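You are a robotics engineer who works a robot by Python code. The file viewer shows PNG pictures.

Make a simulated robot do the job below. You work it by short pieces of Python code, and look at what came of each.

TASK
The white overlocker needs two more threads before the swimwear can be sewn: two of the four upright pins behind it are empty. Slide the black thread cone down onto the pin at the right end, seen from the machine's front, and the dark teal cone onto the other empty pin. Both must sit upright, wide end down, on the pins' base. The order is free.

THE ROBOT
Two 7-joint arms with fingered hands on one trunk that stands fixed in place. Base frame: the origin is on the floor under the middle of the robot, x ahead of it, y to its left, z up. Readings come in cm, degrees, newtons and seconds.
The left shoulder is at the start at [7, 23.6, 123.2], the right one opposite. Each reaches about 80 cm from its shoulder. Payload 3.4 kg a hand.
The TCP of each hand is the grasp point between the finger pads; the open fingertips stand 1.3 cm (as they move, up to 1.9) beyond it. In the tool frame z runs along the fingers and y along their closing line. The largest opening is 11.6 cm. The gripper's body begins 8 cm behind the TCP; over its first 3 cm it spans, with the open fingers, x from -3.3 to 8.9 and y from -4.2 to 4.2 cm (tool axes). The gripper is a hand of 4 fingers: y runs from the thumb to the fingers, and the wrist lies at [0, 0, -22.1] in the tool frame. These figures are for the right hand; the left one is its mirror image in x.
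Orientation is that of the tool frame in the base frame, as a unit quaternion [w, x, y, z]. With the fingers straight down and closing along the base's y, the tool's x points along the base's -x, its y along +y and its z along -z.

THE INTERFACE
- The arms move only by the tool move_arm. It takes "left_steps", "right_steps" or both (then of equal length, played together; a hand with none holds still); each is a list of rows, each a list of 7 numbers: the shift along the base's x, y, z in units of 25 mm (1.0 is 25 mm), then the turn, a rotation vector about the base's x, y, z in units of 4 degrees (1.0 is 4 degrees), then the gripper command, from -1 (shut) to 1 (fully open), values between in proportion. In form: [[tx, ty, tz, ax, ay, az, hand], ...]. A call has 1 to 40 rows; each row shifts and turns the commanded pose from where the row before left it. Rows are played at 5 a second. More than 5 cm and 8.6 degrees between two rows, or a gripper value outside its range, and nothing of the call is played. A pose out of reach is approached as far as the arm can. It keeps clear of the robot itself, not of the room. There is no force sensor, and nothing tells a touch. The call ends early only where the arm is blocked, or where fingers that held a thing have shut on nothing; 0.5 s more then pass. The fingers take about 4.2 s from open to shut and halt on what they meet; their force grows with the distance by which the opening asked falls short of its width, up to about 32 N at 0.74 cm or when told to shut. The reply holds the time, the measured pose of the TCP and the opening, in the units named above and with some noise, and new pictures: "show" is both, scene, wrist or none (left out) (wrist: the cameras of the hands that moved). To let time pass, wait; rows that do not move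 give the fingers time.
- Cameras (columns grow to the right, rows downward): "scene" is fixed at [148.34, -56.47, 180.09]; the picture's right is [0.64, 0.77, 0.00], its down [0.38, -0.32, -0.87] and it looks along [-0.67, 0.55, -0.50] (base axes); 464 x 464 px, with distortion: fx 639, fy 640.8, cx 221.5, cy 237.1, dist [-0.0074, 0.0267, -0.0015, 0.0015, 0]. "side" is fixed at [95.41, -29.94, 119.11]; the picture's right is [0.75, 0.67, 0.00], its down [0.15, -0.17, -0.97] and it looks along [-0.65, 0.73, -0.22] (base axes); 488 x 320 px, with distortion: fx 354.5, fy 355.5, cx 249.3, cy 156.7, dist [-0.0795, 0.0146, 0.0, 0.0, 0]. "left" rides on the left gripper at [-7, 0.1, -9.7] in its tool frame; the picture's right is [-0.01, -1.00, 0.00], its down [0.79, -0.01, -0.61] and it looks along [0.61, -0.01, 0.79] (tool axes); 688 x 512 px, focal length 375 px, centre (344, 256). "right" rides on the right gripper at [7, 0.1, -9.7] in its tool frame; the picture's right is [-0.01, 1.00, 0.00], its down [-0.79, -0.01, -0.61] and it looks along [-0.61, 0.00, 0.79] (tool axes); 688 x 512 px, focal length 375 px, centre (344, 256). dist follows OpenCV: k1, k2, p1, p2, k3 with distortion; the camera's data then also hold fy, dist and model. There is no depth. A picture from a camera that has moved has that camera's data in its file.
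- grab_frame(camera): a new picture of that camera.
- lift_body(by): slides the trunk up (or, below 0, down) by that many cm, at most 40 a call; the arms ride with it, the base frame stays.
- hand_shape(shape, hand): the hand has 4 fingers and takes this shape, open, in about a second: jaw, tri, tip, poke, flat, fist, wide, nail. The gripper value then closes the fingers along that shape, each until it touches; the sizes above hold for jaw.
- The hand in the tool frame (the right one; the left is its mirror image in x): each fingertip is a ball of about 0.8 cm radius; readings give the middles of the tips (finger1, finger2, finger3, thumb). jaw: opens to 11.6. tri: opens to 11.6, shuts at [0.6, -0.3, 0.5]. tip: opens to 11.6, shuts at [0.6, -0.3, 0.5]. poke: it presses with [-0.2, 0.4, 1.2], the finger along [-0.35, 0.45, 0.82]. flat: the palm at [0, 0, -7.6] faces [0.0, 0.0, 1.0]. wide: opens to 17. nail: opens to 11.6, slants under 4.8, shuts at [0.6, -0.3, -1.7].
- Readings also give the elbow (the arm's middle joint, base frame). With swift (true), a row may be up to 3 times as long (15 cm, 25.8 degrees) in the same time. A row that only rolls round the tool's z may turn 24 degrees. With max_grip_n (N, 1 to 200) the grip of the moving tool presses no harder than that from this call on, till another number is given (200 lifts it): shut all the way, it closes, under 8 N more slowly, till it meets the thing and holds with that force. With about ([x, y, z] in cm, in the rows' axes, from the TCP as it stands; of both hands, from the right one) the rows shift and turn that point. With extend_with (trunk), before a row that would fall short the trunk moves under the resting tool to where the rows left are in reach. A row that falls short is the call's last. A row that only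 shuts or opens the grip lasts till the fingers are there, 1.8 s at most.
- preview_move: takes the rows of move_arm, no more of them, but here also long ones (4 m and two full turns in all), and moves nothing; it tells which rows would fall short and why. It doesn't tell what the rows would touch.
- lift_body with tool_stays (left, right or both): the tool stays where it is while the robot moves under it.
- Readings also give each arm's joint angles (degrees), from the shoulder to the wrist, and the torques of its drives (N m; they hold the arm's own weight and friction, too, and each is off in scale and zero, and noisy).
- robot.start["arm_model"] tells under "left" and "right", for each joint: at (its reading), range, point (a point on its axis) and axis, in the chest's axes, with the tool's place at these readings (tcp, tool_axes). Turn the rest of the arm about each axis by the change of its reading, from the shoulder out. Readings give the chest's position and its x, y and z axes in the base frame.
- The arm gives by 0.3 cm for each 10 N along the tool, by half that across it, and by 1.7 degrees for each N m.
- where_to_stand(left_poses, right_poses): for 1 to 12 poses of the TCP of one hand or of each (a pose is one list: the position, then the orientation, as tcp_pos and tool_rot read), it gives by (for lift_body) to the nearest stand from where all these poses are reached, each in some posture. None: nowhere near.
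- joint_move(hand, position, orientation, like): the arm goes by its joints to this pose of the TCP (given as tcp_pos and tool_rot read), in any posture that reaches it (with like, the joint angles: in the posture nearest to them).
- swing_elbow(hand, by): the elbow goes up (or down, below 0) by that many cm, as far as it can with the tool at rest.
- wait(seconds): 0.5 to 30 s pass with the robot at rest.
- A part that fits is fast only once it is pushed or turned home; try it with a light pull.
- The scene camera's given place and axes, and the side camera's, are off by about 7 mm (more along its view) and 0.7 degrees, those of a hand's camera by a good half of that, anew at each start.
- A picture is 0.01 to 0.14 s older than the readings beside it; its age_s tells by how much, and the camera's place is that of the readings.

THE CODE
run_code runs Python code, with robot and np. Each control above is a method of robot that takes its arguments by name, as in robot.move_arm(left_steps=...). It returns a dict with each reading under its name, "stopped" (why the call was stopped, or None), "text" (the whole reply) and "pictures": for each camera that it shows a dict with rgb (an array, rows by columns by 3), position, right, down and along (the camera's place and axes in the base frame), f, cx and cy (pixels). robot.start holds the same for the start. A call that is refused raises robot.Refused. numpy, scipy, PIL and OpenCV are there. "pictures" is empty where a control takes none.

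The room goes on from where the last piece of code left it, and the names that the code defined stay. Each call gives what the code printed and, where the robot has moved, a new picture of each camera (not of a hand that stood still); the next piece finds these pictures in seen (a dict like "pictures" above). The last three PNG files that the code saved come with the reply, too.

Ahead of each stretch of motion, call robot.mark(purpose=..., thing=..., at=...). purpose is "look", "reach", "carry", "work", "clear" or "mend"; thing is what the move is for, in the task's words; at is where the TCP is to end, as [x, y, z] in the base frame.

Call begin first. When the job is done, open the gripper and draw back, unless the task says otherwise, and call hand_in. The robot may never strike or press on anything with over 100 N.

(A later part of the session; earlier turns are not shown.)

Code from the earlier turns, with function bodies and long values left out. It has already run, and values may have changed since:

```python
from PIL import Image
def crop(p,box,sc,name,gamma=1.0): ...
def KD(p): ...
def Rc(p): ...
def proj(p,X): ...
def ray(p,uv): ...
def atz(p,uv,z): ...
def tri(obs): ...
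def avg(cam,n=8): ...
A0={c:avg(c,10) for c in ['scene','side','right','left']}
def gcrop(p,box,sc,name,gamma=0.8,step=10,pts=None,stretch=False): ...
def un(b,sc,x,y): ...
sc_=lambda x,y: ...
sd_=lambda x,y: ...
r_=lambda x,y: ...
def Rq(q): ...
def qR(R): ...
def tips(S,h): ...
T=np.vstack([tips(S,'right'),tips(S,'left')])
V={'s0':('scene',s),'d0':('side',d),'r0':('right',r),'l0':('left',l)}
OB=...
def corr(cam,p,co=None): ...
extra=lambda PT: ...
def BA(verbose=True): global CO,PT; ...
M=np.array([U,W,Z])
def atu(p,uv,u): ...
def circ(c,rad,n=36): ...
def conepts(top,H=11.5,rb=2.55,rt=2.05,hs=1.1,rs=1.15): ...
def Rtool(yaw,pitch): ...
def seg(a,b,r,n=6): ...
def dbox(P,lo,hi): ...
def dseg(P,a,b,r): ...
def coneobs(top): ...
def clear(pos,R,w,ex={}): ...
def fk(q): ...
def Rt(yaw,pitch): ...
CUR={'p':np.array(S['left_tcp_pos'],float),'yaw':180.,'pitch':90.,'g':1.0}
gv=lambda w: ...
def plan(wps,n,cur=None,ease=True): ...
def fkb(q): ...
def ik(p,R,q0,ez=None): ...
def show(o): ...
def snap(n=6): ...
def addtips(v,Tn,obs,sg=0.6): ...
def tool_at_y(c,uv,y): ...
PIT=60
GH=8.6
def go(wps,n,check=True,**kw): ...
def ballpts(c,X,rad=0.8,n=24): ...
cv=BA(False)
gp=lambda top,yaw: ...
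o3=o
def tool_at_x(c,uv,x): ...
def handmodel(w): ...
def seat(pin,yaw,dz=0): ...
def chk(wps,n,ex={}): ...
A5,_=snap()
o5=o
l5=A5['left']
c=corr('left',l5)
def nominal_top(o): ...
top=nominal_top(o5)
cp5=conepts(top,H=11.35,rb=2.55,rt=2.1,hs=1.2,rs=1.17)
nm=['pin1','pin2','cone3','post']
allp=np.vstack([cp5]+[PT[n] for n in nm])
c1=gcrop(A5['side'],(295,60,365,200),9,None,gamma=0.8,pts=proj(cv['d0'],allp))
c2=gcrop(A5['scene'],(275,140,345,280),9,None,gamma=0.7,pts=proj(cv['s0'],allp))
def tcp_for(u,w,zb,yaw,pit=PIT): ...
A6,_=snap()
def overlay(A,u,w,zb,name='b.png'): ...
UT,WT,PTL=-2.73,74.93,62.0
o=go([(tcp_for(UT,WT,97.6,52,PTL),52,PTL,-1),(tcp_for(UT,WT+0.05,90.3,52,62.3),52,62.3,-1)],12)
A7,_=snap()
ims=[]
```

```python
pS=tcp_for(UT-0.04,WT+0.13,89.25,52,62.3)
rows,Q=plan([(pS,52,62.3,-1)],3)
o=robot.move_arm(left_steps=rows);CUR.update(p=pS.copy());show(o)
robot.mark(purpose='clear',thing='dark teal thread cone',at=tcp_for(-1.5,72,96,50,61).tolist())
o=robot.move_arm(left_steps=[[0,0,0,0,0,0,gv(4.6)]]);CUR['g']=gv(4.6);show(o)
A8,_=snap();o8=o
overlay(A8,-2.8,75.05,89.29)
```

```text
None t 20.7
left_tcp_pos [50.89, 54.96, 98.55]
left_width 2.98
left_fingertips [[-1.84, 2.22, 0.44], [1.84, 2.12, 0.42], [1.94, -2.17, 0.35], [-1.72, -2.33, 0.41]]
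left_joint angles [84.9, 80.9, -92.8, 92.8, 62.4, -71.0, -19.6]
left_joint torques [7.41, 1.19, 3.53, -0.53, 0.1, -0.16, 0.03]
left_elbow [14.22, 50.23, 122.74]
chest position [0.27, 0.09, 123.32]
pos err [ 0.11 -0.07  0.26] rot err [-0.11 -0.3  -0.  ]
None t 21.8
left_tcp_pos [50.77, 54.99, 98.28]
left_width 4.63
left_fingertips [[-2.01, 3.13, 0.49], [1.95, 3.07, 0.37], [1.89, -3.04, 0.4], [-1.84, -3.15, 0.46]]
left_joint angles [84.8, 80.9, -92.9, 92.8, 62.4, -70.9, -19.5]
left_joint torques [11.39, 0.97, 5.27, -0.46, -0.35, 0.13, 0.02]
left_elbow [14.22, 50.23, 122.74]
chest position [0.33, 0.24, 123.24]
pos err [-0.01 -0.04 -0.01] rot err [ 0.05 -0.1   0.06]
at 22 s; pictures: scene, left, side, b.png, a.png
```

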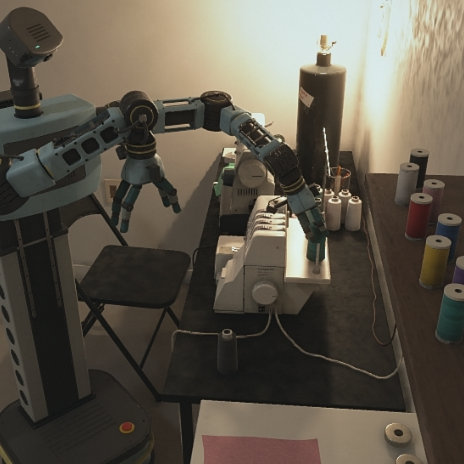

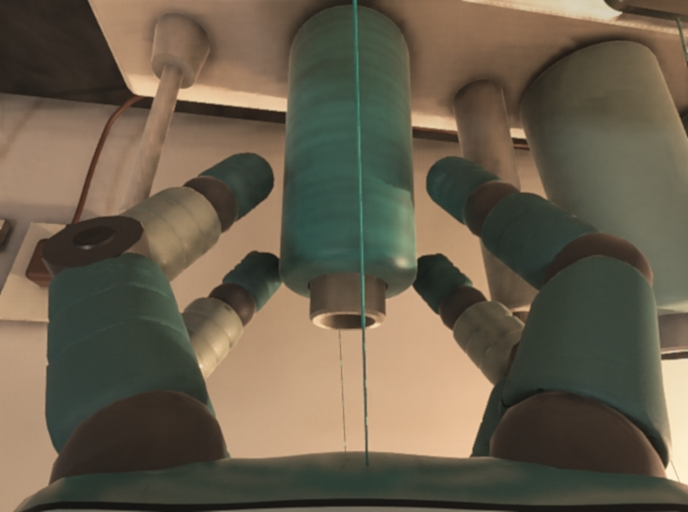

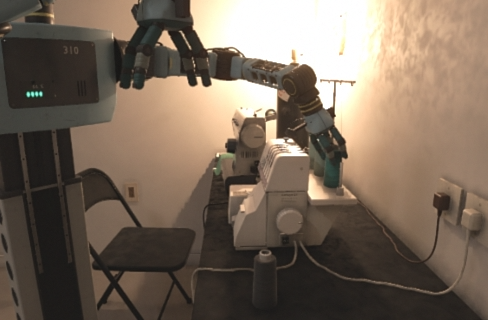

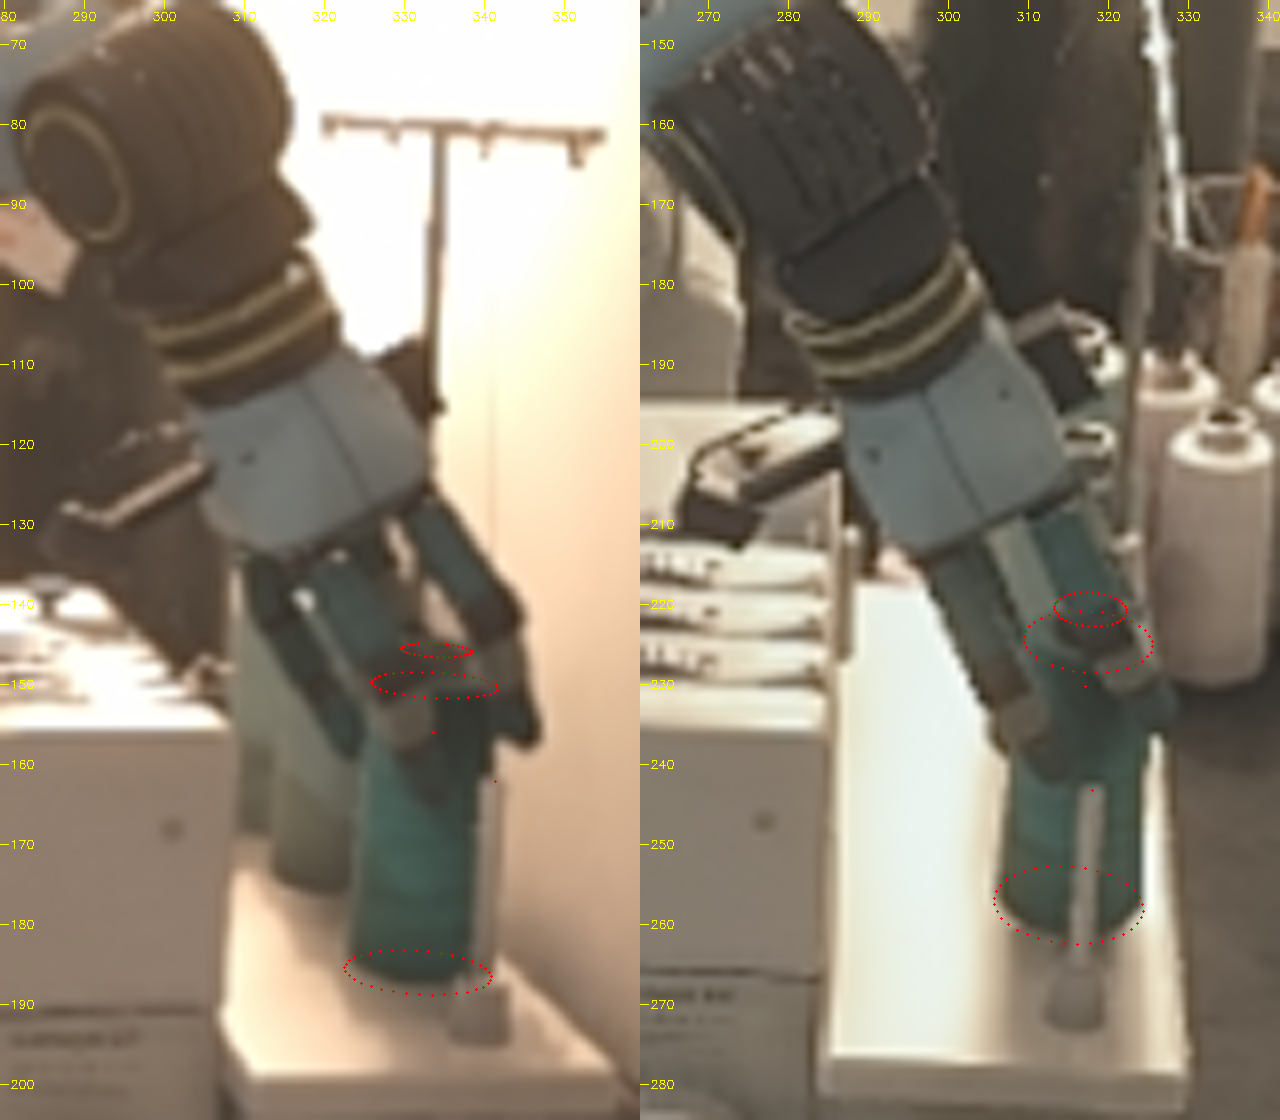

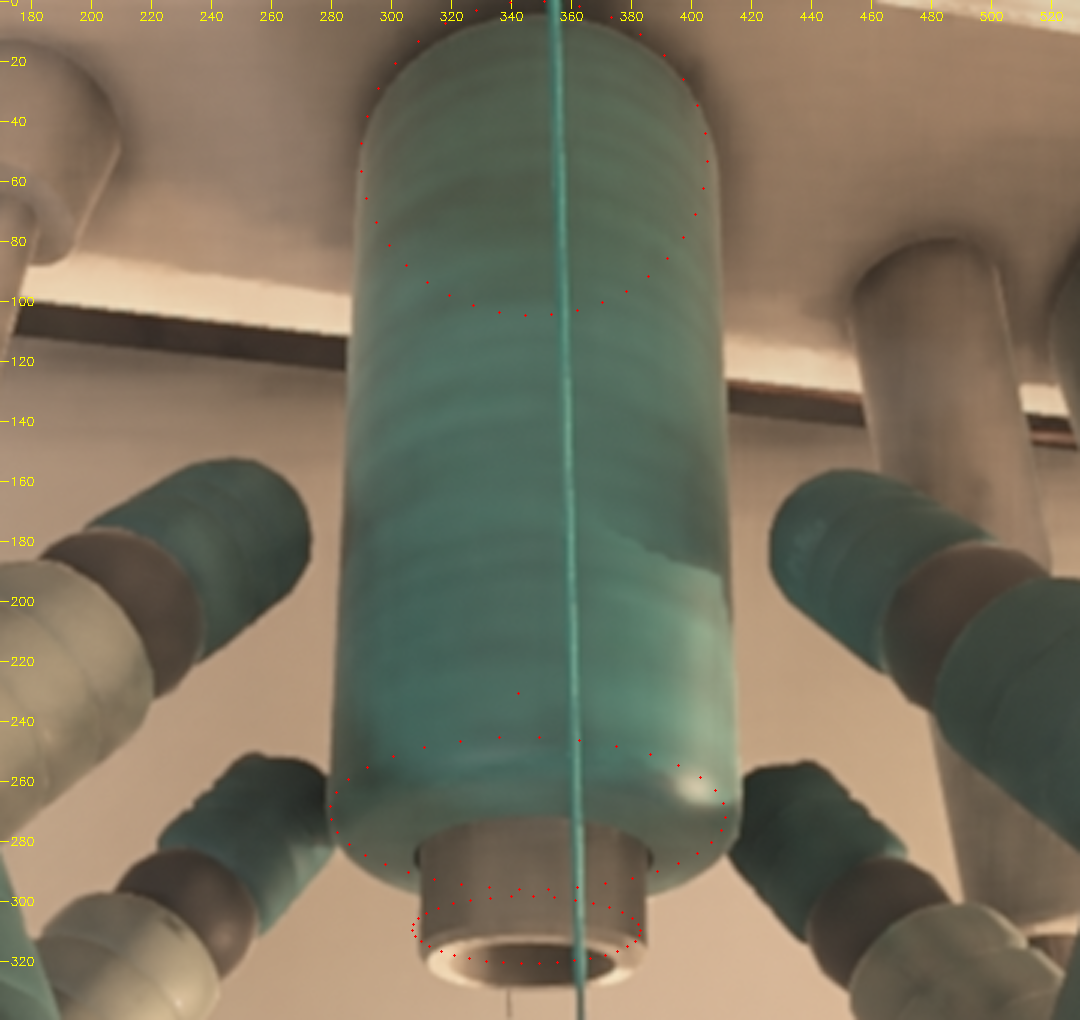

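```python
l8=A8['left'];l6=A6['left']
V['l5']=('left',l5);V['l6']=('left',l6);V['l8']=('left',l8)
OB['pin1']['l5']=(272.8,50.5);OB['pin2']['l5']=(414.4,68.4);OB['cone3']['l5']=(641,150.7);OB['post']['l5']=(533,131.5)
OB['pin1']['l6']=(184.7,27.5);OB['post']['l6']=(483.3,118)
cv=BA(False)
for n in ['black','teal','pin1','pin2','pin1b','corner','post','cone3','cone4','tcorner','pk1','pk2']: print(n,PT[n],M@PT[n],{v:np.round(proj(cv[v],PT[n])[0]-uv,1).tolist() for v,uv in OB[n].items()})
zp=PT['pin1b'][2]
pts=np.vstack([circ(PT['pin1b'],1.05),circ([*PT['post'][:2],zp],1.0),circ([*PT['cone3'][:2],zp],2.6),circ(PT['pin2b'],2.55)])
gcrop(l8,(130,0,688,170),2.5,'a.png',gamma=0.7,pts=proj(cv['l8'],pts),step=20)
c1=gcrop(A8['side'],(305,155,355,205),14,None,gamma=0.7)
c2=gcrop(A0['side'],(305,155,355,205),14,None,gamma=0.7)
Image.fromarray(np.hstack([c1,c2])).save('b.png')
```

```text
black [56.03 19.61 85.45] [25.94 53.4  85.45] {'s0': [-0.2, 0.0], 'd0': [-0.1, 0.0], 'r0': [0.1, 0.1]}
teal [62.58 28.55 85.46] [24.29 64.35 85.46] {'s0': [0.0, 0.3], 'd0': [-0.3, 0.1], 'r0': [-0.1, 0.0], 'l2': [0.1, 0.0]}
pin1 [55.77 50.36 97.83] [ 4.09 75.03 97.83] {'s0': [0.0, -0.2], 'd0': [-0.3, 0.0], 'l1': [-0.1, 0.1], 'l5': [-0.5, 0.5], 'l6': [0.4, -0.6]}
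pin2 [50.93 55.19 97.82] [-2.75 75.05 97.82] {'s0': [0.0, -0.3], 'd0': [0.2, -0.1], 'l1': [0.1, 0.0], 'l5': [-0.0, -0.1]}
pin1b [55.77 50.36 89.26] [ 4.09 75.03 89.26] {'s0': [0.2, 0.2], 'd0': [-0.2, 0.0], 'l1': [0.1, 0.1]}
corner [60.45 50.63 89.25] [ 7.22 78.52 89.25] {'s0': [0.2, -0.1], 'd0': [-0.0, -0.6], 'l1': [-0.1, -0.1]}
post [47.12 60.58 99.92] [-9.25 76.19 99.92] {'s0': [-0.2, 0.2], 'd0': [-0.3, 0.2], 'l1': [0.4, -0.4], 'l5': [-0.1, -0.1], 'l6': [-0.0, 0.3]}
cone3 [ 43.07  63.11 101.46] [-13.91  75.13 101.46] {'s0': [0.2, 0.2], 'd0': [0.1, -0.7], 'l1': [0.2, -0.1], 'l5': [-0.0, -0.0]}
cone4 [ 36.61  69.65 101.13] [-23.1   75.22 101.13] {'s0': [0.2, 0.2], 'd0': [-0.3, -0.2]}
tcorner [52.78  2.26 73.9 ] [35.86 38.79 73.9 ] {'s0': [0.3, -0.0], 'r0': [-0.1, -0.1]}
pk1 [24.57 75.61 86.07] [-35.84  70.96  86.07] {'s0': [0.0, -0.0], 'l0': [0.0, 0.0]}
pk2 [18.75 82.11 85.81] [-44.55  71.47  85.81] {'s0': [-0.0, 0.0], 'l0': [-0.0, -0.0]}
at 22 s; pictures: a.png, b.png
```

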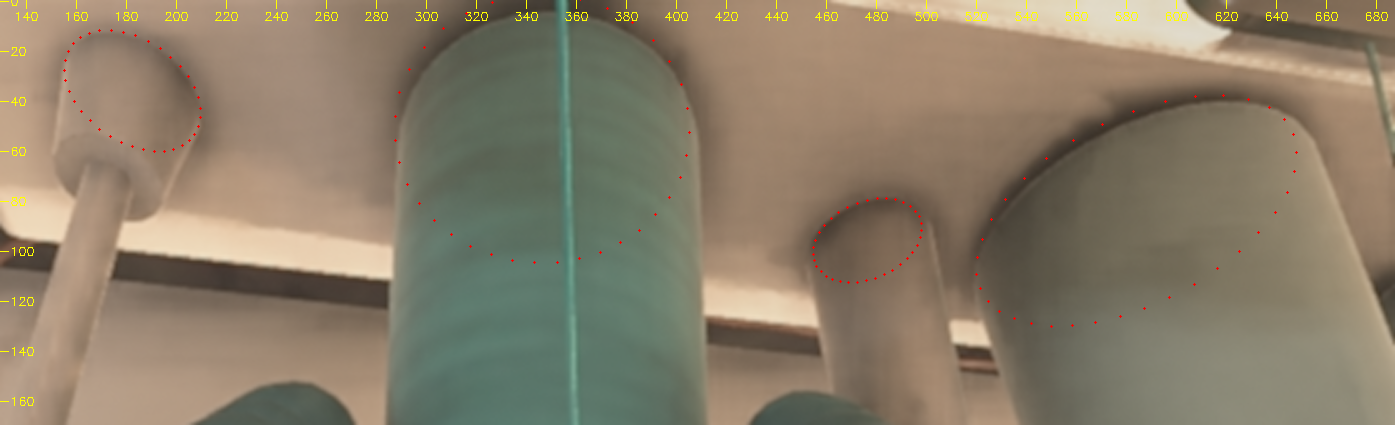

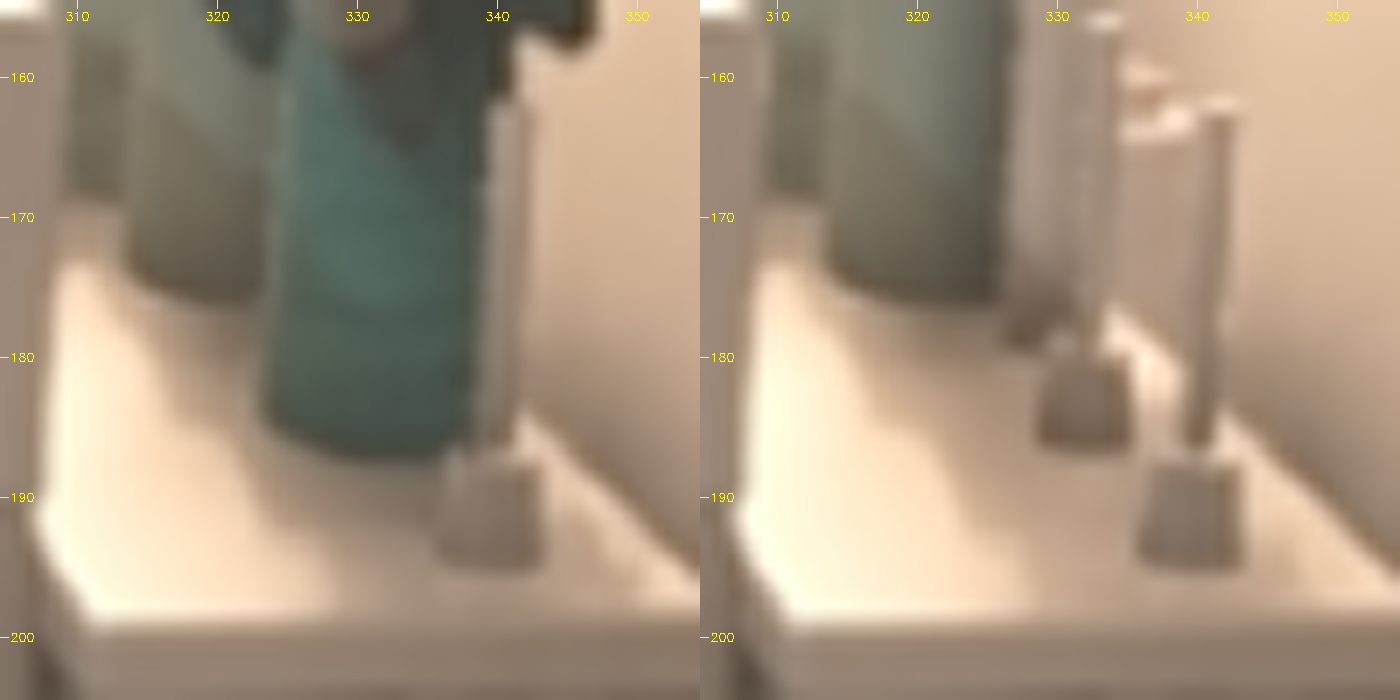

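```python
print('table corner',tri([(cv['l1'],np.array((70,96.5))),(cv['l2'],np.array((366.5,260.7)))]))
print('teal top now',[ (z,M@atz(cv['l8'],(347.8,320.3),z)) for z in(100.9,101.0,101.1)])
YB=6
GB=gp(PT['black'],YB)
preB=GB+np.array([-1.0,0,5.0])
w1=[(tcp_for(-2.6,73.8,92.8,52,62),52,62,gv(4.6)),(tcp_for(-0.5,71.5,96.5,50,61),50,61,gv(4.6))]
w2=[(tcp_for(11,65,97,33,60),33,60,gv(5.3)),(GB+[-1.3,2,12],10,60,gv(6.3)),(preB,YB,60,gv(6.3))]
rows,Q=plan(w1+w2,22)
TEALON=np.array([PT['pin2'][0],PT['pin2'][1],101.0])
ex={'teal':coneobs(TEALON),'black':coneobs(PT['black'])}
for q in Q:
    R=Rt(q[3],q[4]);wr=q[:3]-22.1*R[:,2]
    print(q,clear(q[:3],R,(q[5]+1)*5.8,ex)[:2],round(np.linalg.norm(T[:4]-wr,axis=1).min(),1))
print(robot.preview_move(left_steps=rows)['text'])
```

```text
table corner (array([92.65, 42.06, 73.72]), [array([-0.67, -0.35]), array([ 0.61, -0.08])])
teal top now [(100.9, array([ -2.9 ,  75.19, 100.9 ])), (101.0, array([ -2.85,  74.83, 101.  ])), (101.1, array([ -2.8 ,  74.47, 101.1 ]))]
[50.78 55.03 98.29 52.   62.3  -0.21] [('fing-teal', 0.4), ('fing-post', 0.5)] 35.2
[50.53 54.88 99.22 52.   62.26 -0.21] [('fing-teal', 0.2), ('fing-post', 0.8)] 35.1
[ 50.12  54.37 100.96  52.    62.11  -0.21] [('fing-teal', 0.7), ('fing-post', 1.5)] 34.6
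[ 49.94  53.2  103.37  51.69  61.7   -0.21] [('fing-teal', 2.2), ('fing-post', 2.7)] 33.6
[ 49.87  51.38 105.38  50.37  61.1   -0.21] [('fing-teal', 3.9), ('fing-mach', 4.3)] 32.2
[ 50.02  49.42 105.67  48.6   60.79  -0.2 ] [('fing-mach', 3.8), ('fing-teal', 4.5)] 30.5
[ 50.6   47.23 105.82  45.96  60.53  -0.19] [('fing-mach', 3.6), ('fing-teal', 5.4)] 28.6
[ 51.42  44.9  105.92  42.73  60.31  -0.16] [('fing-mach', 3.6), ('fing-teal', 6.7)] 26.7
[ 52.29  42.52 105.99  39.22  60.14  -0.14] [('fing-mach', 3.6), ('fing-teal', 8.4)] 24.9
[ 53.02  40.18 106.02  35.75  60.03  -0.11] [('fing-mach', 3.8), ('cam-mach', 9.8)] 23.1
[ 53.42  37.98 106.03  32.65  60.    -0.08] [('fing-mach', 4.6), ('cam-mach', 10.3)] 21.5
[ 53.63  35.76 105.73  29.67  60.    -0.06] [('fing-mach', 5.5), ('cam-mach', 10.8)] 19.8
[ 53.79  33.44 105.    26.59  60.    -0.03] [('fing-mach', 6.2), ('palm-mach', 11.2)] 17.9
[ 53.93  31.09 103.91  23.51  60.    -0.01] [('fing-mach', 6.9), ('palm-mach', 11.1)] 15.8
[ 54.05  28.81 102.53  20.48  60.     0.02] [('fing-mach', 7.3), ('palm-mach', 11.2)] 13.8
[ 54.16  26.66 100.94  17.58  60.     0.05] [('fing-mach', 7.9), ('palm-mach', 11.5)] 11.9
[54.26 24.73 99.19 14.88 60.    0.07] [('fing-mach', 9.0), ('fing-black', 11.2)] 10.3
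[54.36 23.08 97.36 12.46 60.    0.08] [('fing-black', 9.4), ('fing-mach', 10.2)] 9.2
[54.46 21.81 95.53 10.39 60.    0.09] [('fing-black', 7.8), ('fing-mach', 11.3)] 8.9
[54.57 20.88 93.52  8.69 60.    0.09] [('fing-black', 6.1), ('fing-mach', 12.1)] 9.3
[54.68 20.13 91.02  7.25 60.    0.09] [('fing-black', 4.2), ('palm-black', 12.1)] 10.7
[54.75 19.74 89.11  6.39 60.    0.09] [('fing-black', 3.0), ('palm-black', 10.5)] 12.0
[54.79 19.59 88.14  6.   60.    0.09] [('fing-black', 2.5), ('palm-black', 9.6)] 12.8
every row is in reach
left fingertips at the last pose, as now bent (base frame): [[53.7, 16.4, 86.8], [56.9, 16.7, 88.7], [56.3, 22.8, 88.7], [53.2, 22.5, 86.8]]
at 22 s; pictures: scene, side
```

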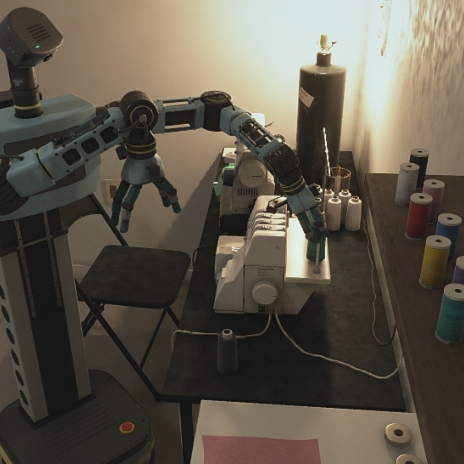

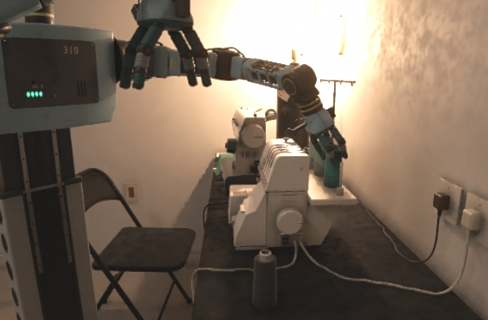

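```python
robot.mark(purpose='clear',thing='dark teal thread cone',at=w1[-1][0].tolist())
o=go(w1,5)
robot.mark(purpose='reach',thing='black thread cone',at=GB.tolist())
w2=[(tcp_for(12,65.5,96.5,33,60),33,60,gv(5.3)),(GB+[0,3.5,11],10,60,gv(6.3)),(preB,YB,60,gv(6.3))]
rows,Q=plan(w2,17)
cl=[(clear(q[:3],Rt(q[3],q[4]),(q[5]+1)*5.8,ex)[0][1],np.linalg.norm(T[:4]-(q[:3]-22.1*Rt(q[3],q[4])[:,2]),axis=1).min()) for q in Q];print(np.array(cl).T)
if np.min(cl)>2:
    o=go(w2,17)
    A9,_=snap();o9=o;l9=A9['left'];c=corr('left',l9)
    print(proj(c,PT['black']))
    gcrop(l9,(170,0,530,330),4,'a.png',gamma=0.6,pts=proj(c,conepts(PT['black'],H=11.35,rb=2.55,rt=2.1,hs=1.2,rs=1.17)),step=20)
```

```text
None t 23.3
left_tcp_pos [49.84, 50.94, 105.5]
left_width 4.63
left_fingertips [[-2.01, 3.13, 0.49], [1.95, 3.07, 0.37], [1.89, -3.04, 0.4], [-1.84, -3.15, 0.46]]
left_joint angles [89.8, 82.8, -86.6, 103.4, 63.4, -83.5, -18.4]
left_joint torques [11.01, 0.69, 5.52, 0.31, -0.36, 0.14, 0.02]
left_elbow [13.33, 50.34, 123.12]
chest position [0.35, 0.23, 123.24]
pos err [-0.03  0.04 -0.04] rot err [-0.2   0.16  0.06]
[[ 4.1   4.    3.7   3.4   3.2   3.4   4.4   5.5   6.2   6.7   7.    7.8   9.1   7.1   5.2   3.5   2.7   2.5 ]
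 [31.77 30.97 29.42 27.3  25.29 23.42 21.68 20.   18.18 16.29 14.44 12.79 11.52 10.77 10.58 11.25 12.2  12.78]]
None t 27.2
left_tcp_pos [54.67, 19.52, 88.2]
left_width 6.11
left_fingertips [[-1.85, 3.96, 0.43], [1.88, 3.95, 0.42], [1.89, -3.92, 0.4], [-1.83, -3.88, 0.5]]
left_joint angles [73.6, 47.4, -98.3, 104.4, 42.8, -64.1, -12.2]
left_joint torques [14.67, 0.87, 4.88, 1.95, -0.45, 0.12, 0.06]
left_elbow [26.85, 41.8, 116.79]
chest position [0.46, 0.13, 123.15]
pos err [-0.12 -0.07  0.06] rot err [0.22 0.19 0.23]
[[347.4  195.71]]
at 27 s; pictures: scene, left, side, a.png
```

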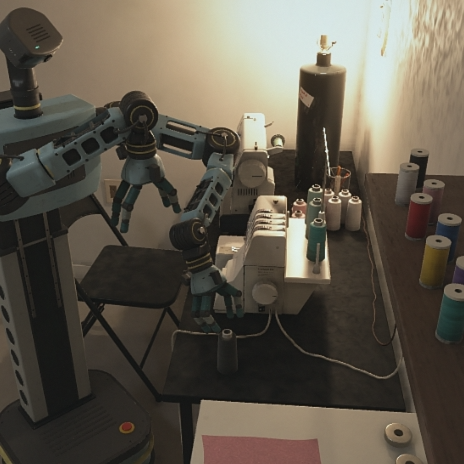

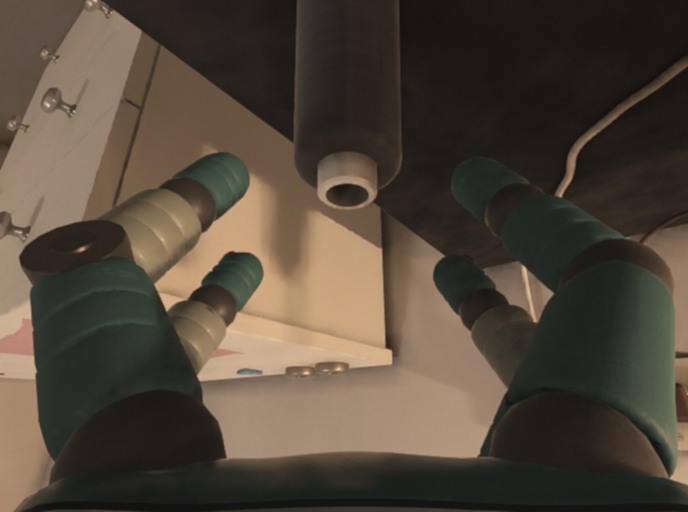

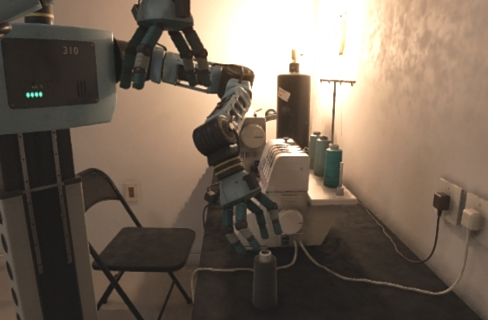

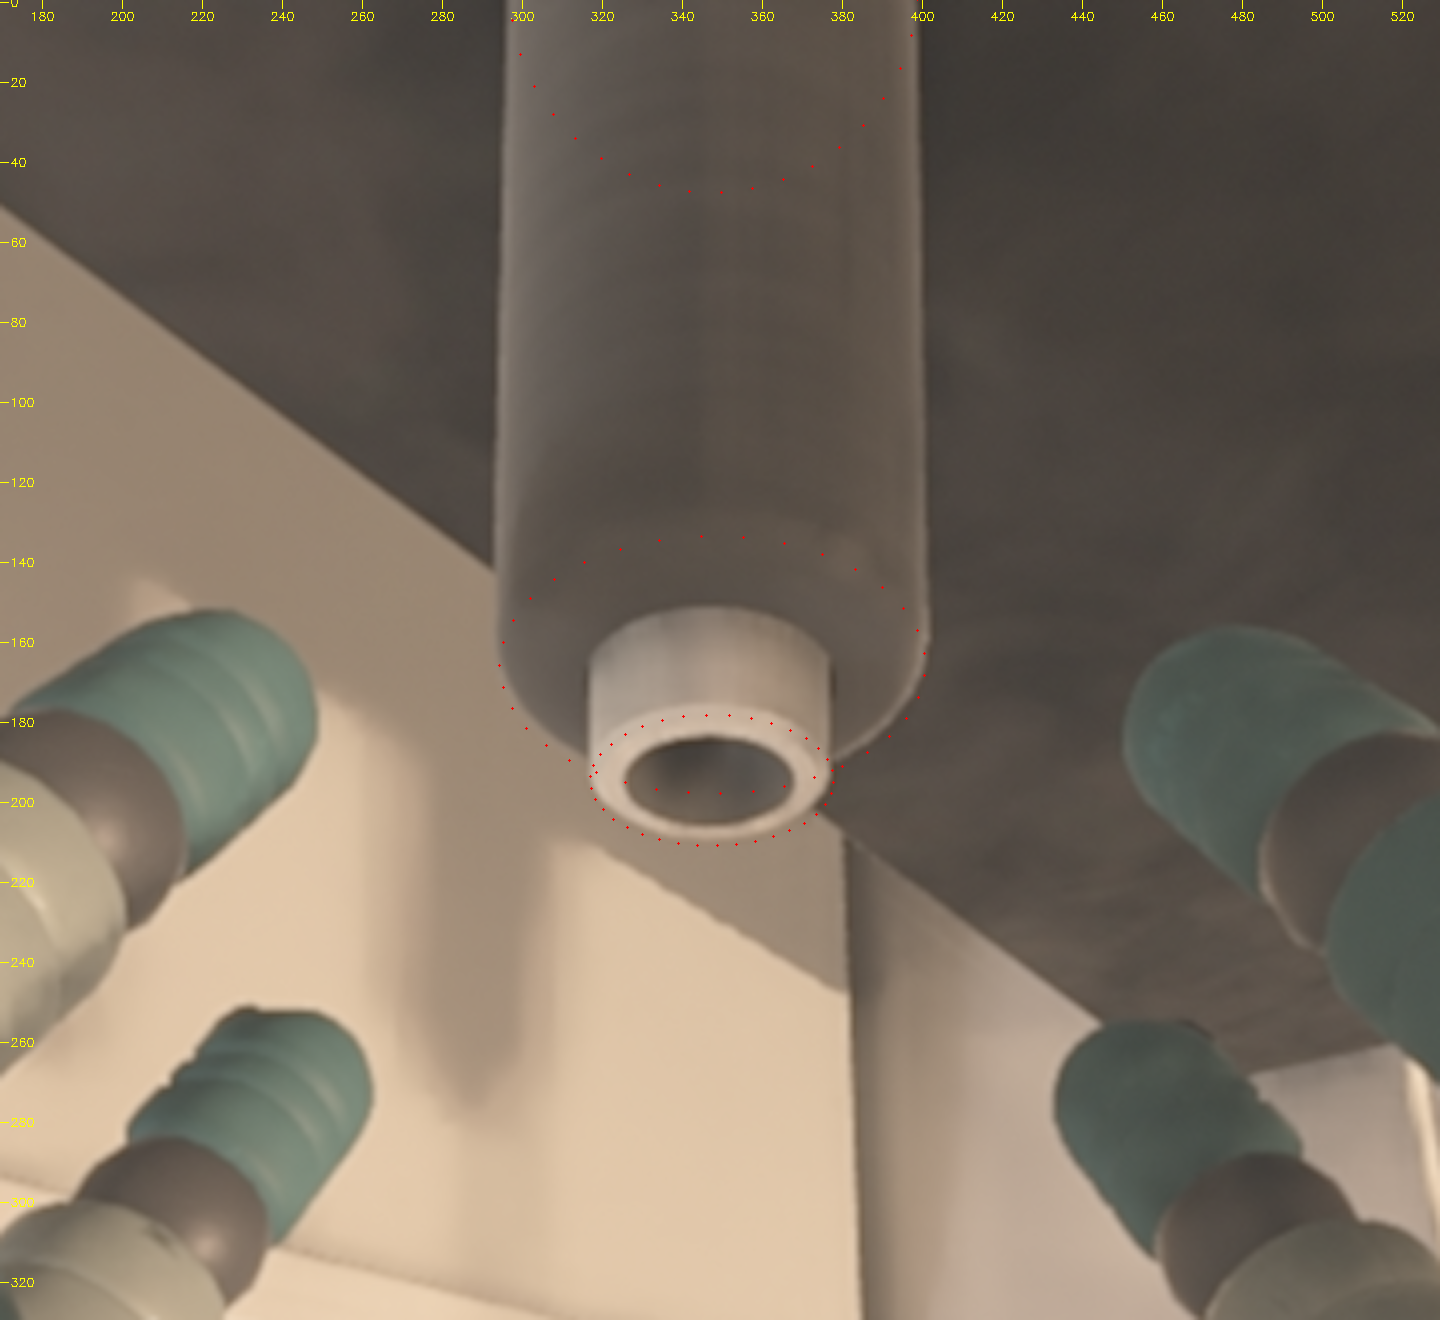

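```python
GB=gp(PT['black']+[-0.05,0,0],YB)
rows,Q=plan([(GB,YB,PIT,gv(5.0))],6)
rows+=[[0,0,0,0,0,0,gv(4.4)],[0,0,0,0,0,0,-1]]
o=robot.move_arm(left_steps=rows,max_grip_n=10)
CUR.update(p=GB.copy(),g=-1.);show(o)
A10,_=snap();o10=o;l10=A10['left'];c=corr('left',l10)
cpb=conepts(PT['black'],H=11.35,rb=2.55,rt=2.1,hs=1.2,rs=1.17)
gcrop(l10,(170,0,530,350),3,'a.png',gamma=0.6,pts=proj(c,cpb),step=20)
cpt=np.vstack([cpb,conepts([*PT['pin2'][:2],100.97],H=11.35,rb=2.55,rt=2.1,hs=1.2,rs=1.17)])
c1=gcrop(A10['side'],(230,130,360,320),5,None,gamma=0.7,pts=proj(cv['d0'],cpt))
c2=gcrop(A10['scene'],(205,190,335,380),5,None,gamma=0.6,pts=proj(cv['s0'],cpt))
Image.fromarray(np.hstack([c1,c2])).save('b.png')
```

```text
None t 30.8
left_tcp_pos [55.68, 19.61, 83.19]
left_width 3.04
left_fingertips [[-1.88, 2.2, 0.35], [1.92, 2.36, 0.44], [1.88, -2.34, 0.41], [-1.88, -2.09, 0.43]]
left_joint angles [69.4, 43.0, -100.8, 95.6, 39.0, -57.9, -10.8]
left_joint torques [16.4, 1.35, 4.95, 1.78, -0.45, 0.06, 0.04]
left_elbow [27.41, 40.31, 115.08]
chest position [0.39, 0.15, 123.25]
pos err [-0.06  0.02  0.05] rot err [0.22 0.19 0.23]
at 31 s; pictures: scene, left, side, a.png, b.png
```

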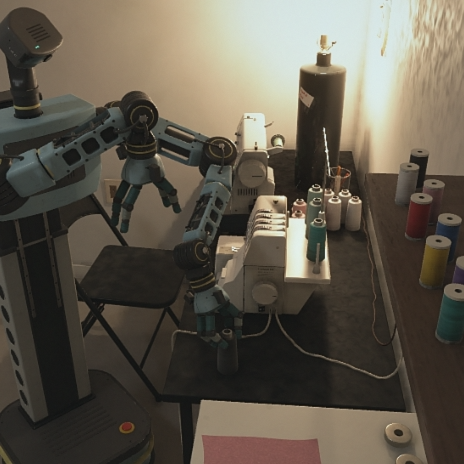

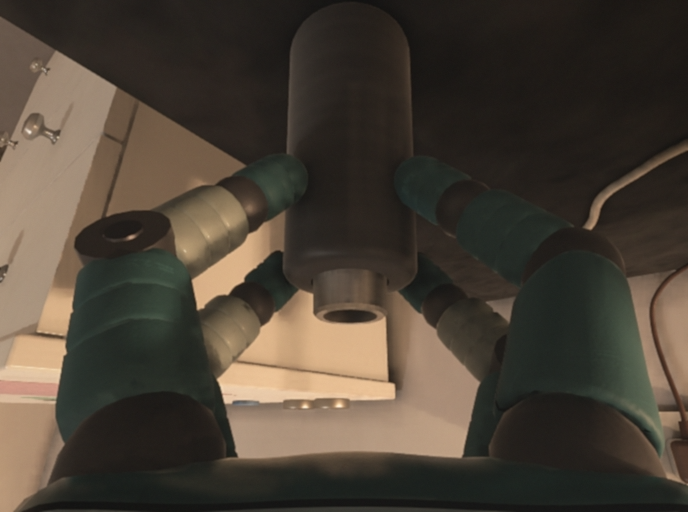

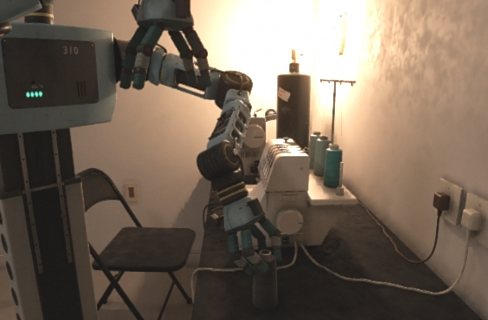

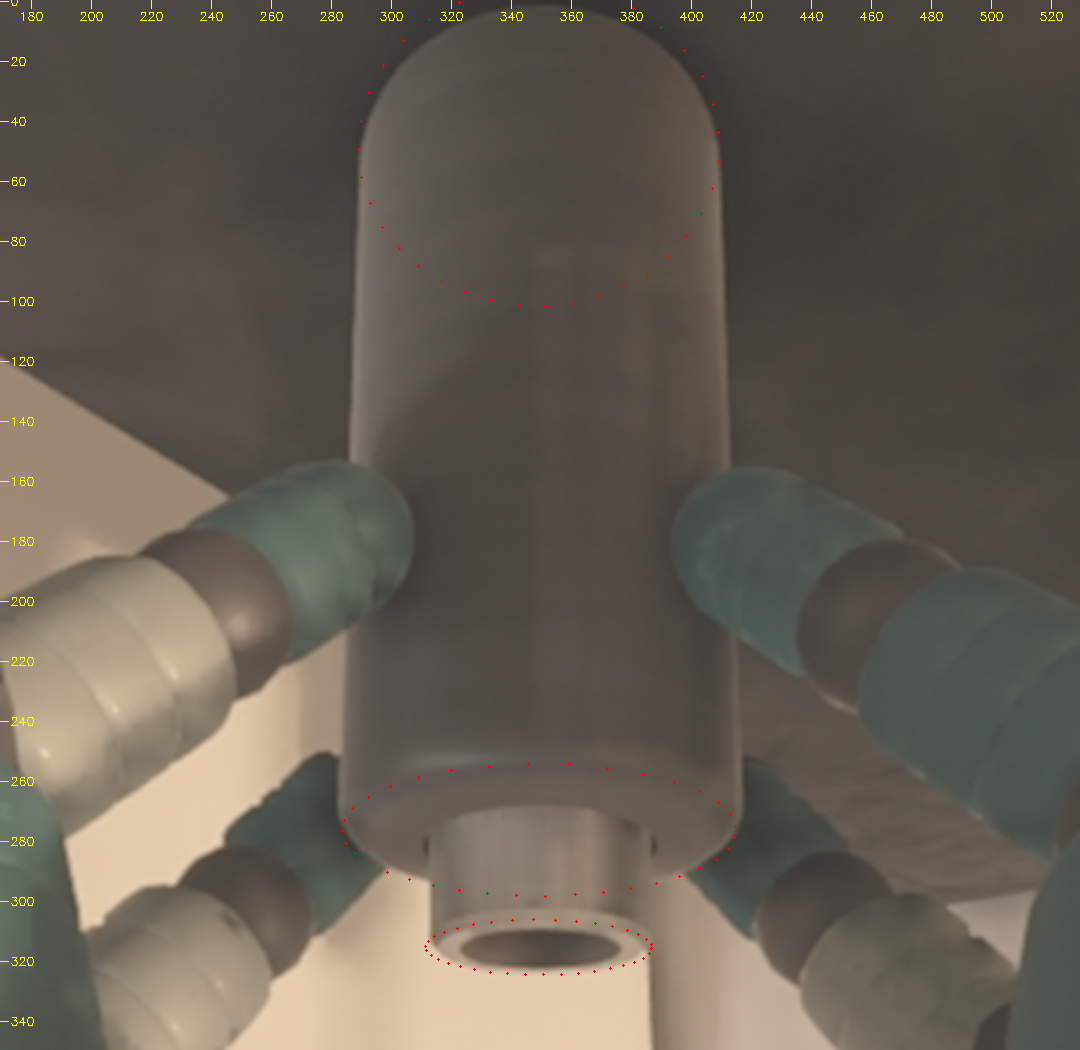

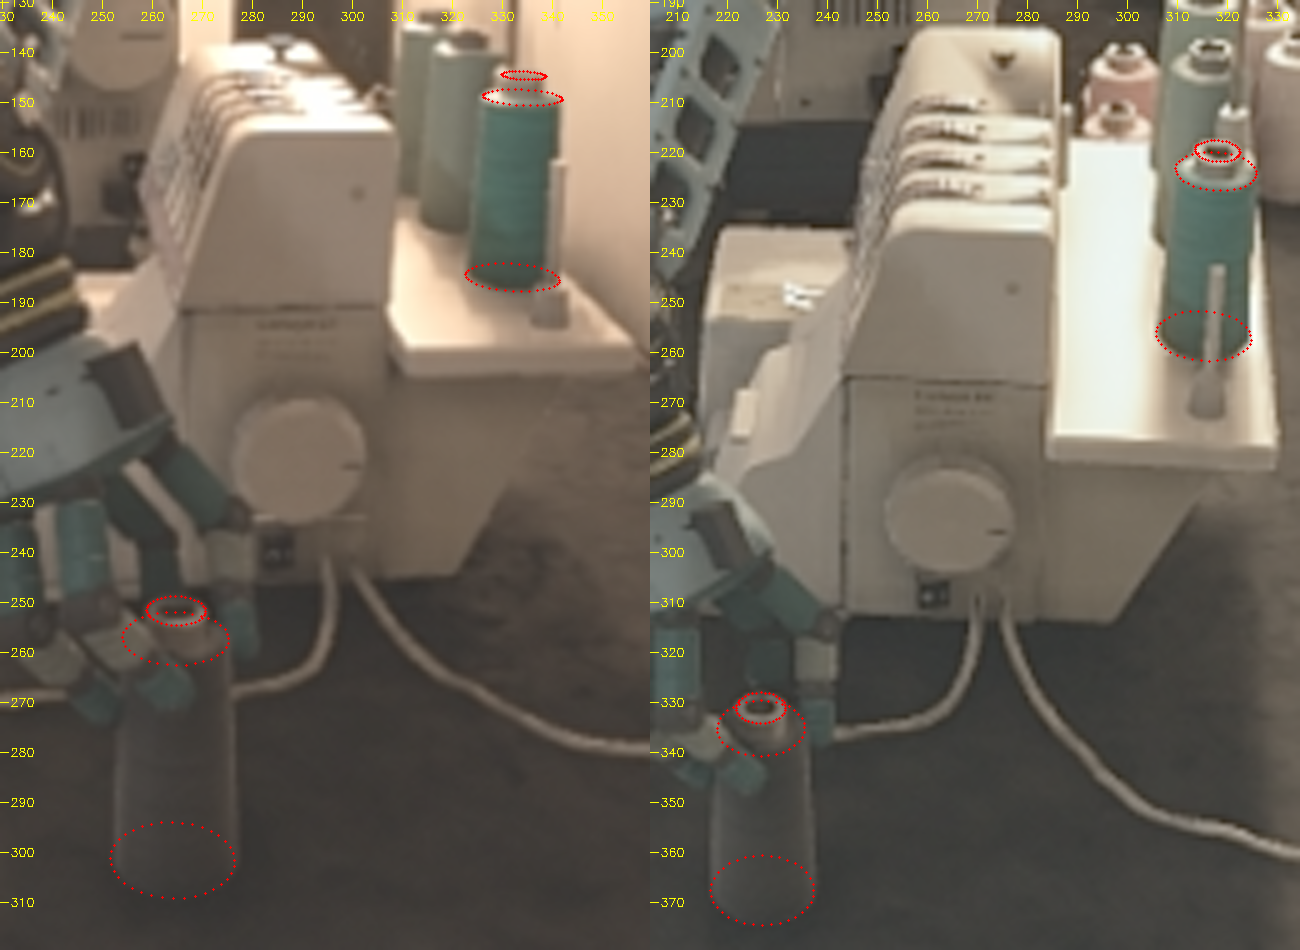

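```python
UB,WB,YP=4.10,74.75,45
robot.mark(purpose='carry',thing='black thread cone',at=tcp_for(UB,WB+.1,89.5,YP,62).tolist())
wps=[(GB+[0.2,0.8,4.5],7,60,-1),(tcp_for(19.5,61.5,91,20,60),20,60.3,-1),(tcp_for(10.5,70.5,98.9,38,61),38,61,-1),(tcp_for(UB,WB,99.0,YP,61.5),YP,61.5,-1)]
ex={'teal':coneobs(TEALON)}
chk(wps,20,ex)
rows,Q=plan(wps,20)
dm=min(np.linalg.norm(T[:4]-(q[:3]-22.1*Rt(q[3],q[4])[:,2]),axis=1).min() for q in Q);print(dm)
if dm>9:
    o=go(wps,20)
    A11,_=snap();o11=o
    overlay(A11,4.09,75.03,99.0)
```

```text
[25.9  53.37 74.1 ] 6 ('fing-table', 7.0) (np.float64(0.1), 'table')
[25.86 53.46 75.01] 6 ('fing-table', 7.9) (np.float64(1.0), 'table')
[25.71 53.71 76.8 ] 6 ('fing-table', 9.6) (np.float64(2.8), 'table')
[25.39 54.21 79.12] 7 ('fing-wheel', 12.0) (np.float64(5.1), 'table')
[24.86 54.98 81.28] 8 ('fing-wheel', 12.2) (np.float64(7.3), 'table')
[24.1  56.02 83.37] 10 ('fing-mach', 12.2) (np.float64(9.4), 'table')
[23.18 57.23 85.36] 12 ('fing-mach', 11.2) (np.float64(11.4), 'table')
[22.13 58.56 87.24] 15 ('fing-mach', 10.2) (np.float64(12.6), 'wheel')
[20.99 59.9  88.99] 17 ('fing-mach', 9.1) (np.float64(11.7), 'wheel')
[19.82 61.17 90.59] 19 ('fing-mach', 8.2) (np.float64(10.8), 'plate')
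[18.62 62.38 92.12] 22 ('fing-mach', 7.5) (np.float64(9.6), 'plate')
[17.36 63.64 93.73] 24 ('fing-mach', 7.3) (np.float64(8.8), 'plate')
[16.03 64.97 95.31] 27 ('fing-mach', 7.4) (np.float64(8.5), 'plate')
[14.64 66.36 96.74] 30 ('fing-mach', 7.4) (np.float64(7.7), 'mach')
[13.21 67.79 97.89] 33 ('fing-mach', 7.3) (np.float64(6.3), 'mach')
[11.74 69.26 98.66] 36 ('fing-bar', 6.5) (np.float64(5.3), 'mach')
[10.23 70.76 98.91] 38 ('fing-bar', 5.3) (np.float64(4.6), 'mach')
[ 8.45 72.15 98.96] 41 ('box-bar', 4.2) (np.float64(2.7), 'pin1')
[ 6.39 73.42 98.99] 43 ('box-bar', 2.7) (np.float64(1.2), 'pin1')
[ 4.87 74.3  99.  ] 44 ('box-bar', 1.8) (np.float64(1.2), 'pin1')
[ 4.1  74.75 99.  ] 45 ('box-bar', 1.3) (np.float64(1.3), 'pin1')
11.130492293336413
None t 35.6
left_tcp_pos [55.39, 49.77, 107.87]
left_width 2.81
left_fingertips [[-1.87, 1.81, 0.46], [1.9, 2.25, 0.43], [1.9, -2.21, 0.38], [-1.93, -1.9, 0.25]]
left_joint angles [92.5, 72.2, -85.5, 90.3, 65.1, -83.8, -26.9]
left_joint torques [13.42, 0.03, 5.81, -0.28, -0.45, 0.21, 0.03]
left_elbow [18.02, 48.65, 123.93]
chest position [0.43, 0.11, 123.33]
pos err [-0.02 -0.21 -0.17] rot err [0.14 0.1  0.18]
at 36 s; pictures: scene, left, side, b.png, a.png
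```

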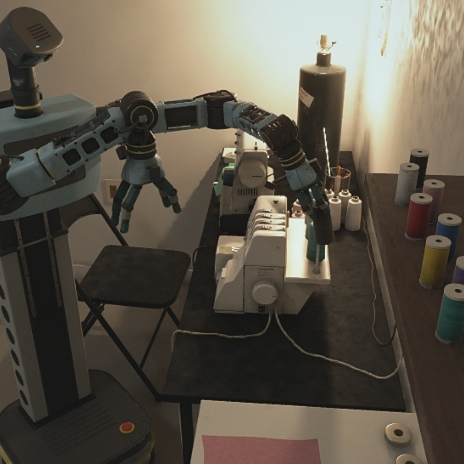

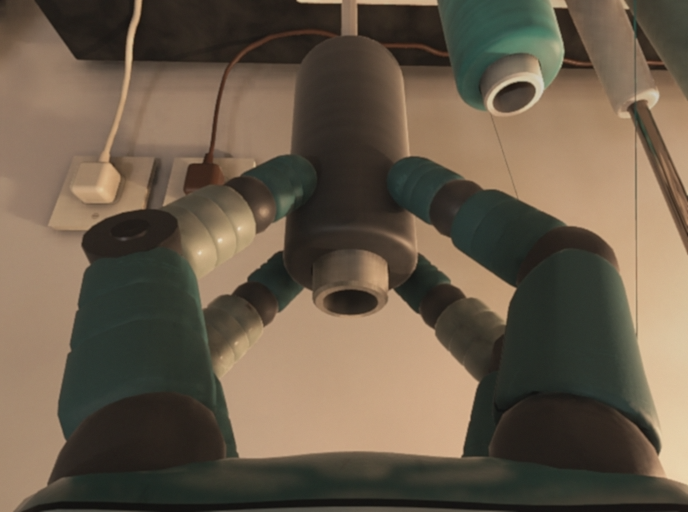

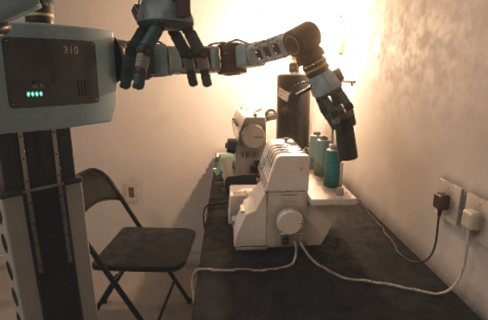

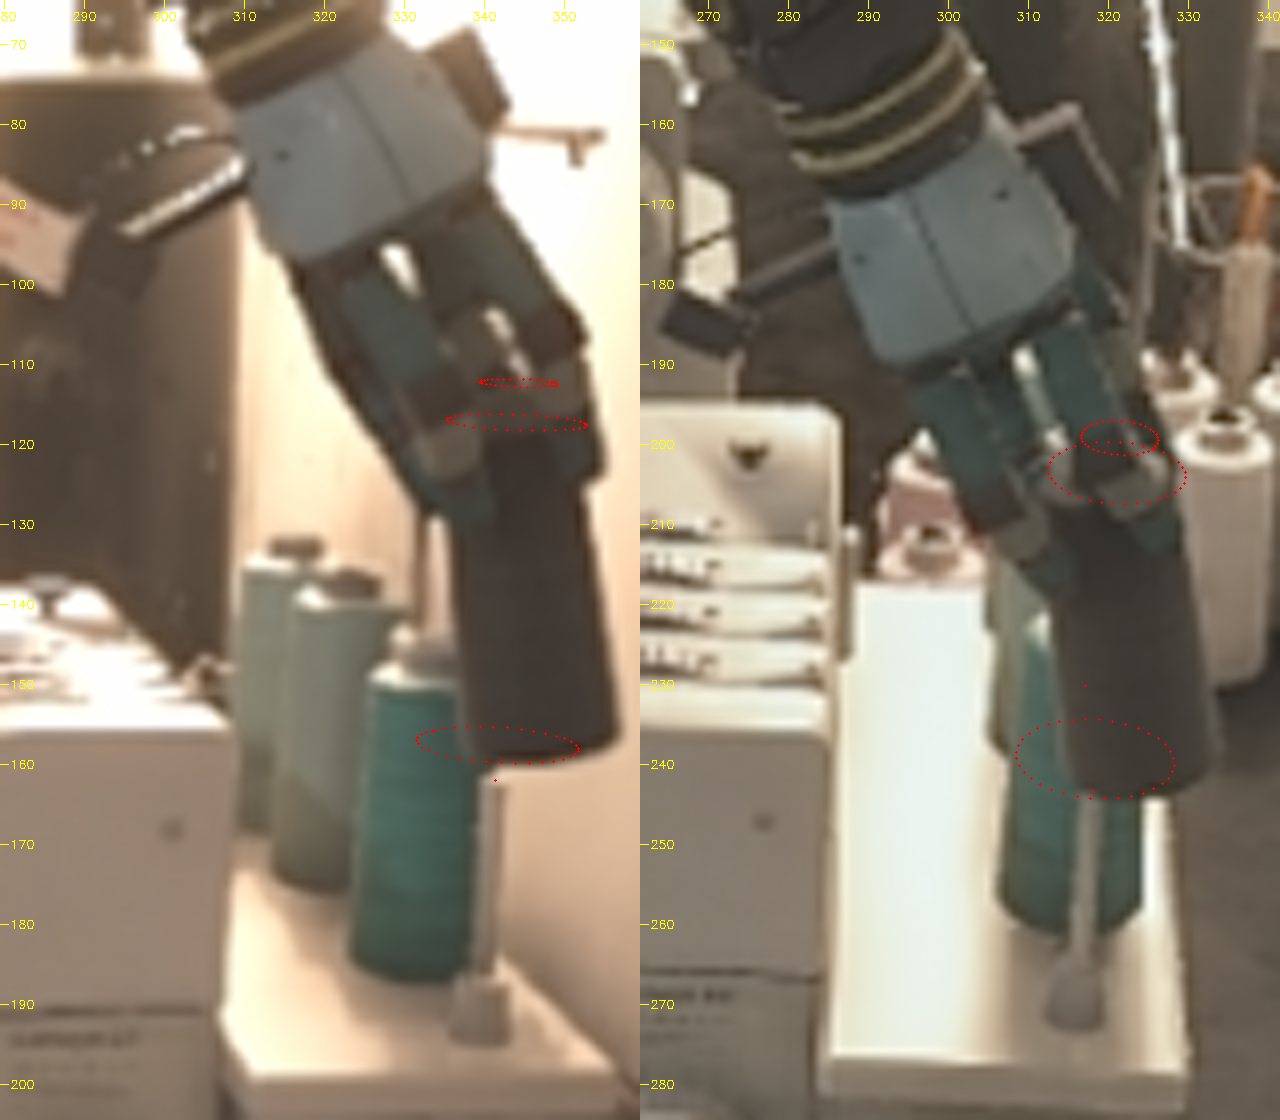

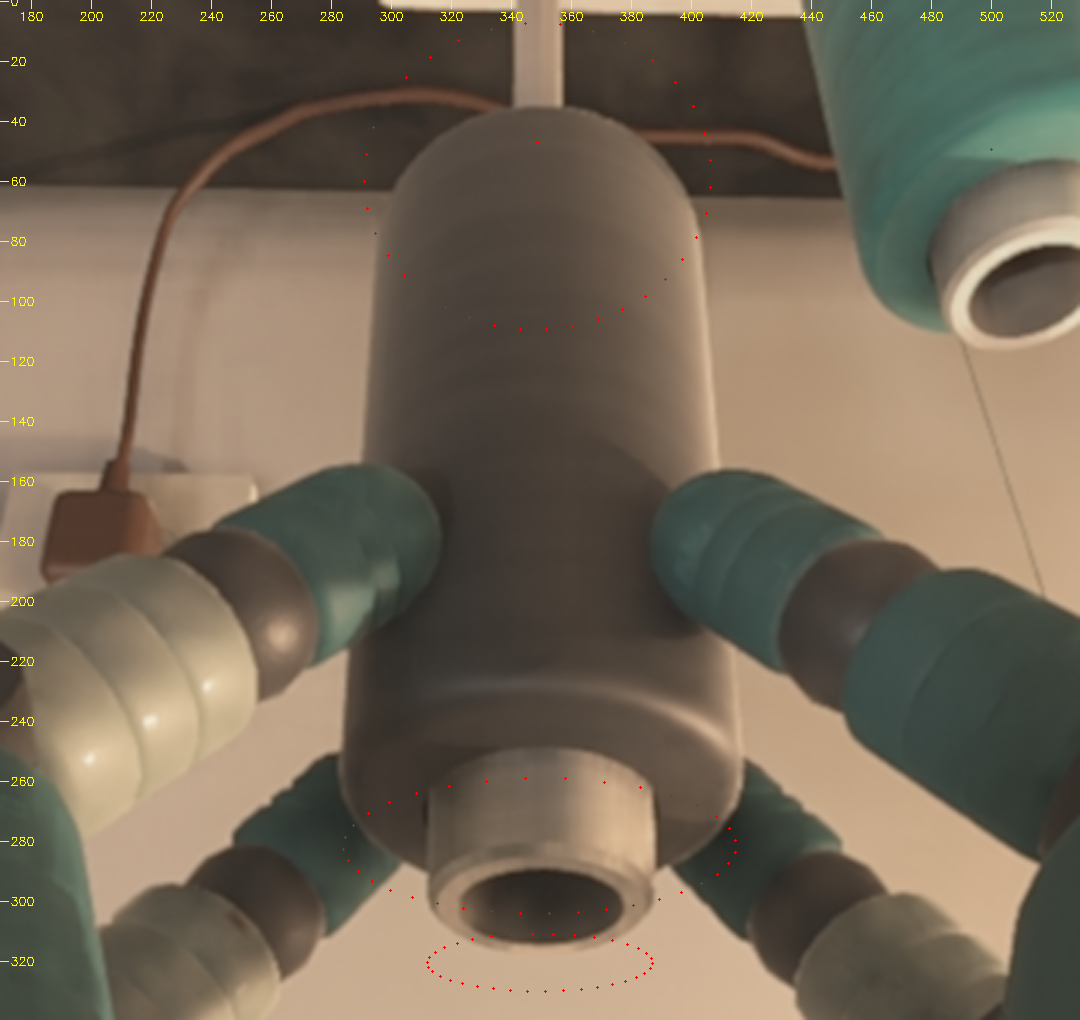

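```python
A12,os_=snap(3)
print(os_[0]['text'])
for a in (seen['left'],A11['left'],A12['left']):
    g=a['rgb'].astype(float)[:,345:353].mean((1,2)); print(np.argmin(np.diff(g[:120])),np.round(g[30:42]))
overlay(A12,4.09,75.03,99.0)
```

```text
taken
35 [111. 110. 110. 110. 105.  83.  60.  55.  56.  56.  56.  56.]
35 [116. 115. 114. 115. 110.  87.  64.  57.  59.  59.  59.  58.]
35 [116. 115. 114. 115. 110.  87.  64.  57.  59.  59.  59.  59.]
at 36 s; pictures: b.png, a.png
```

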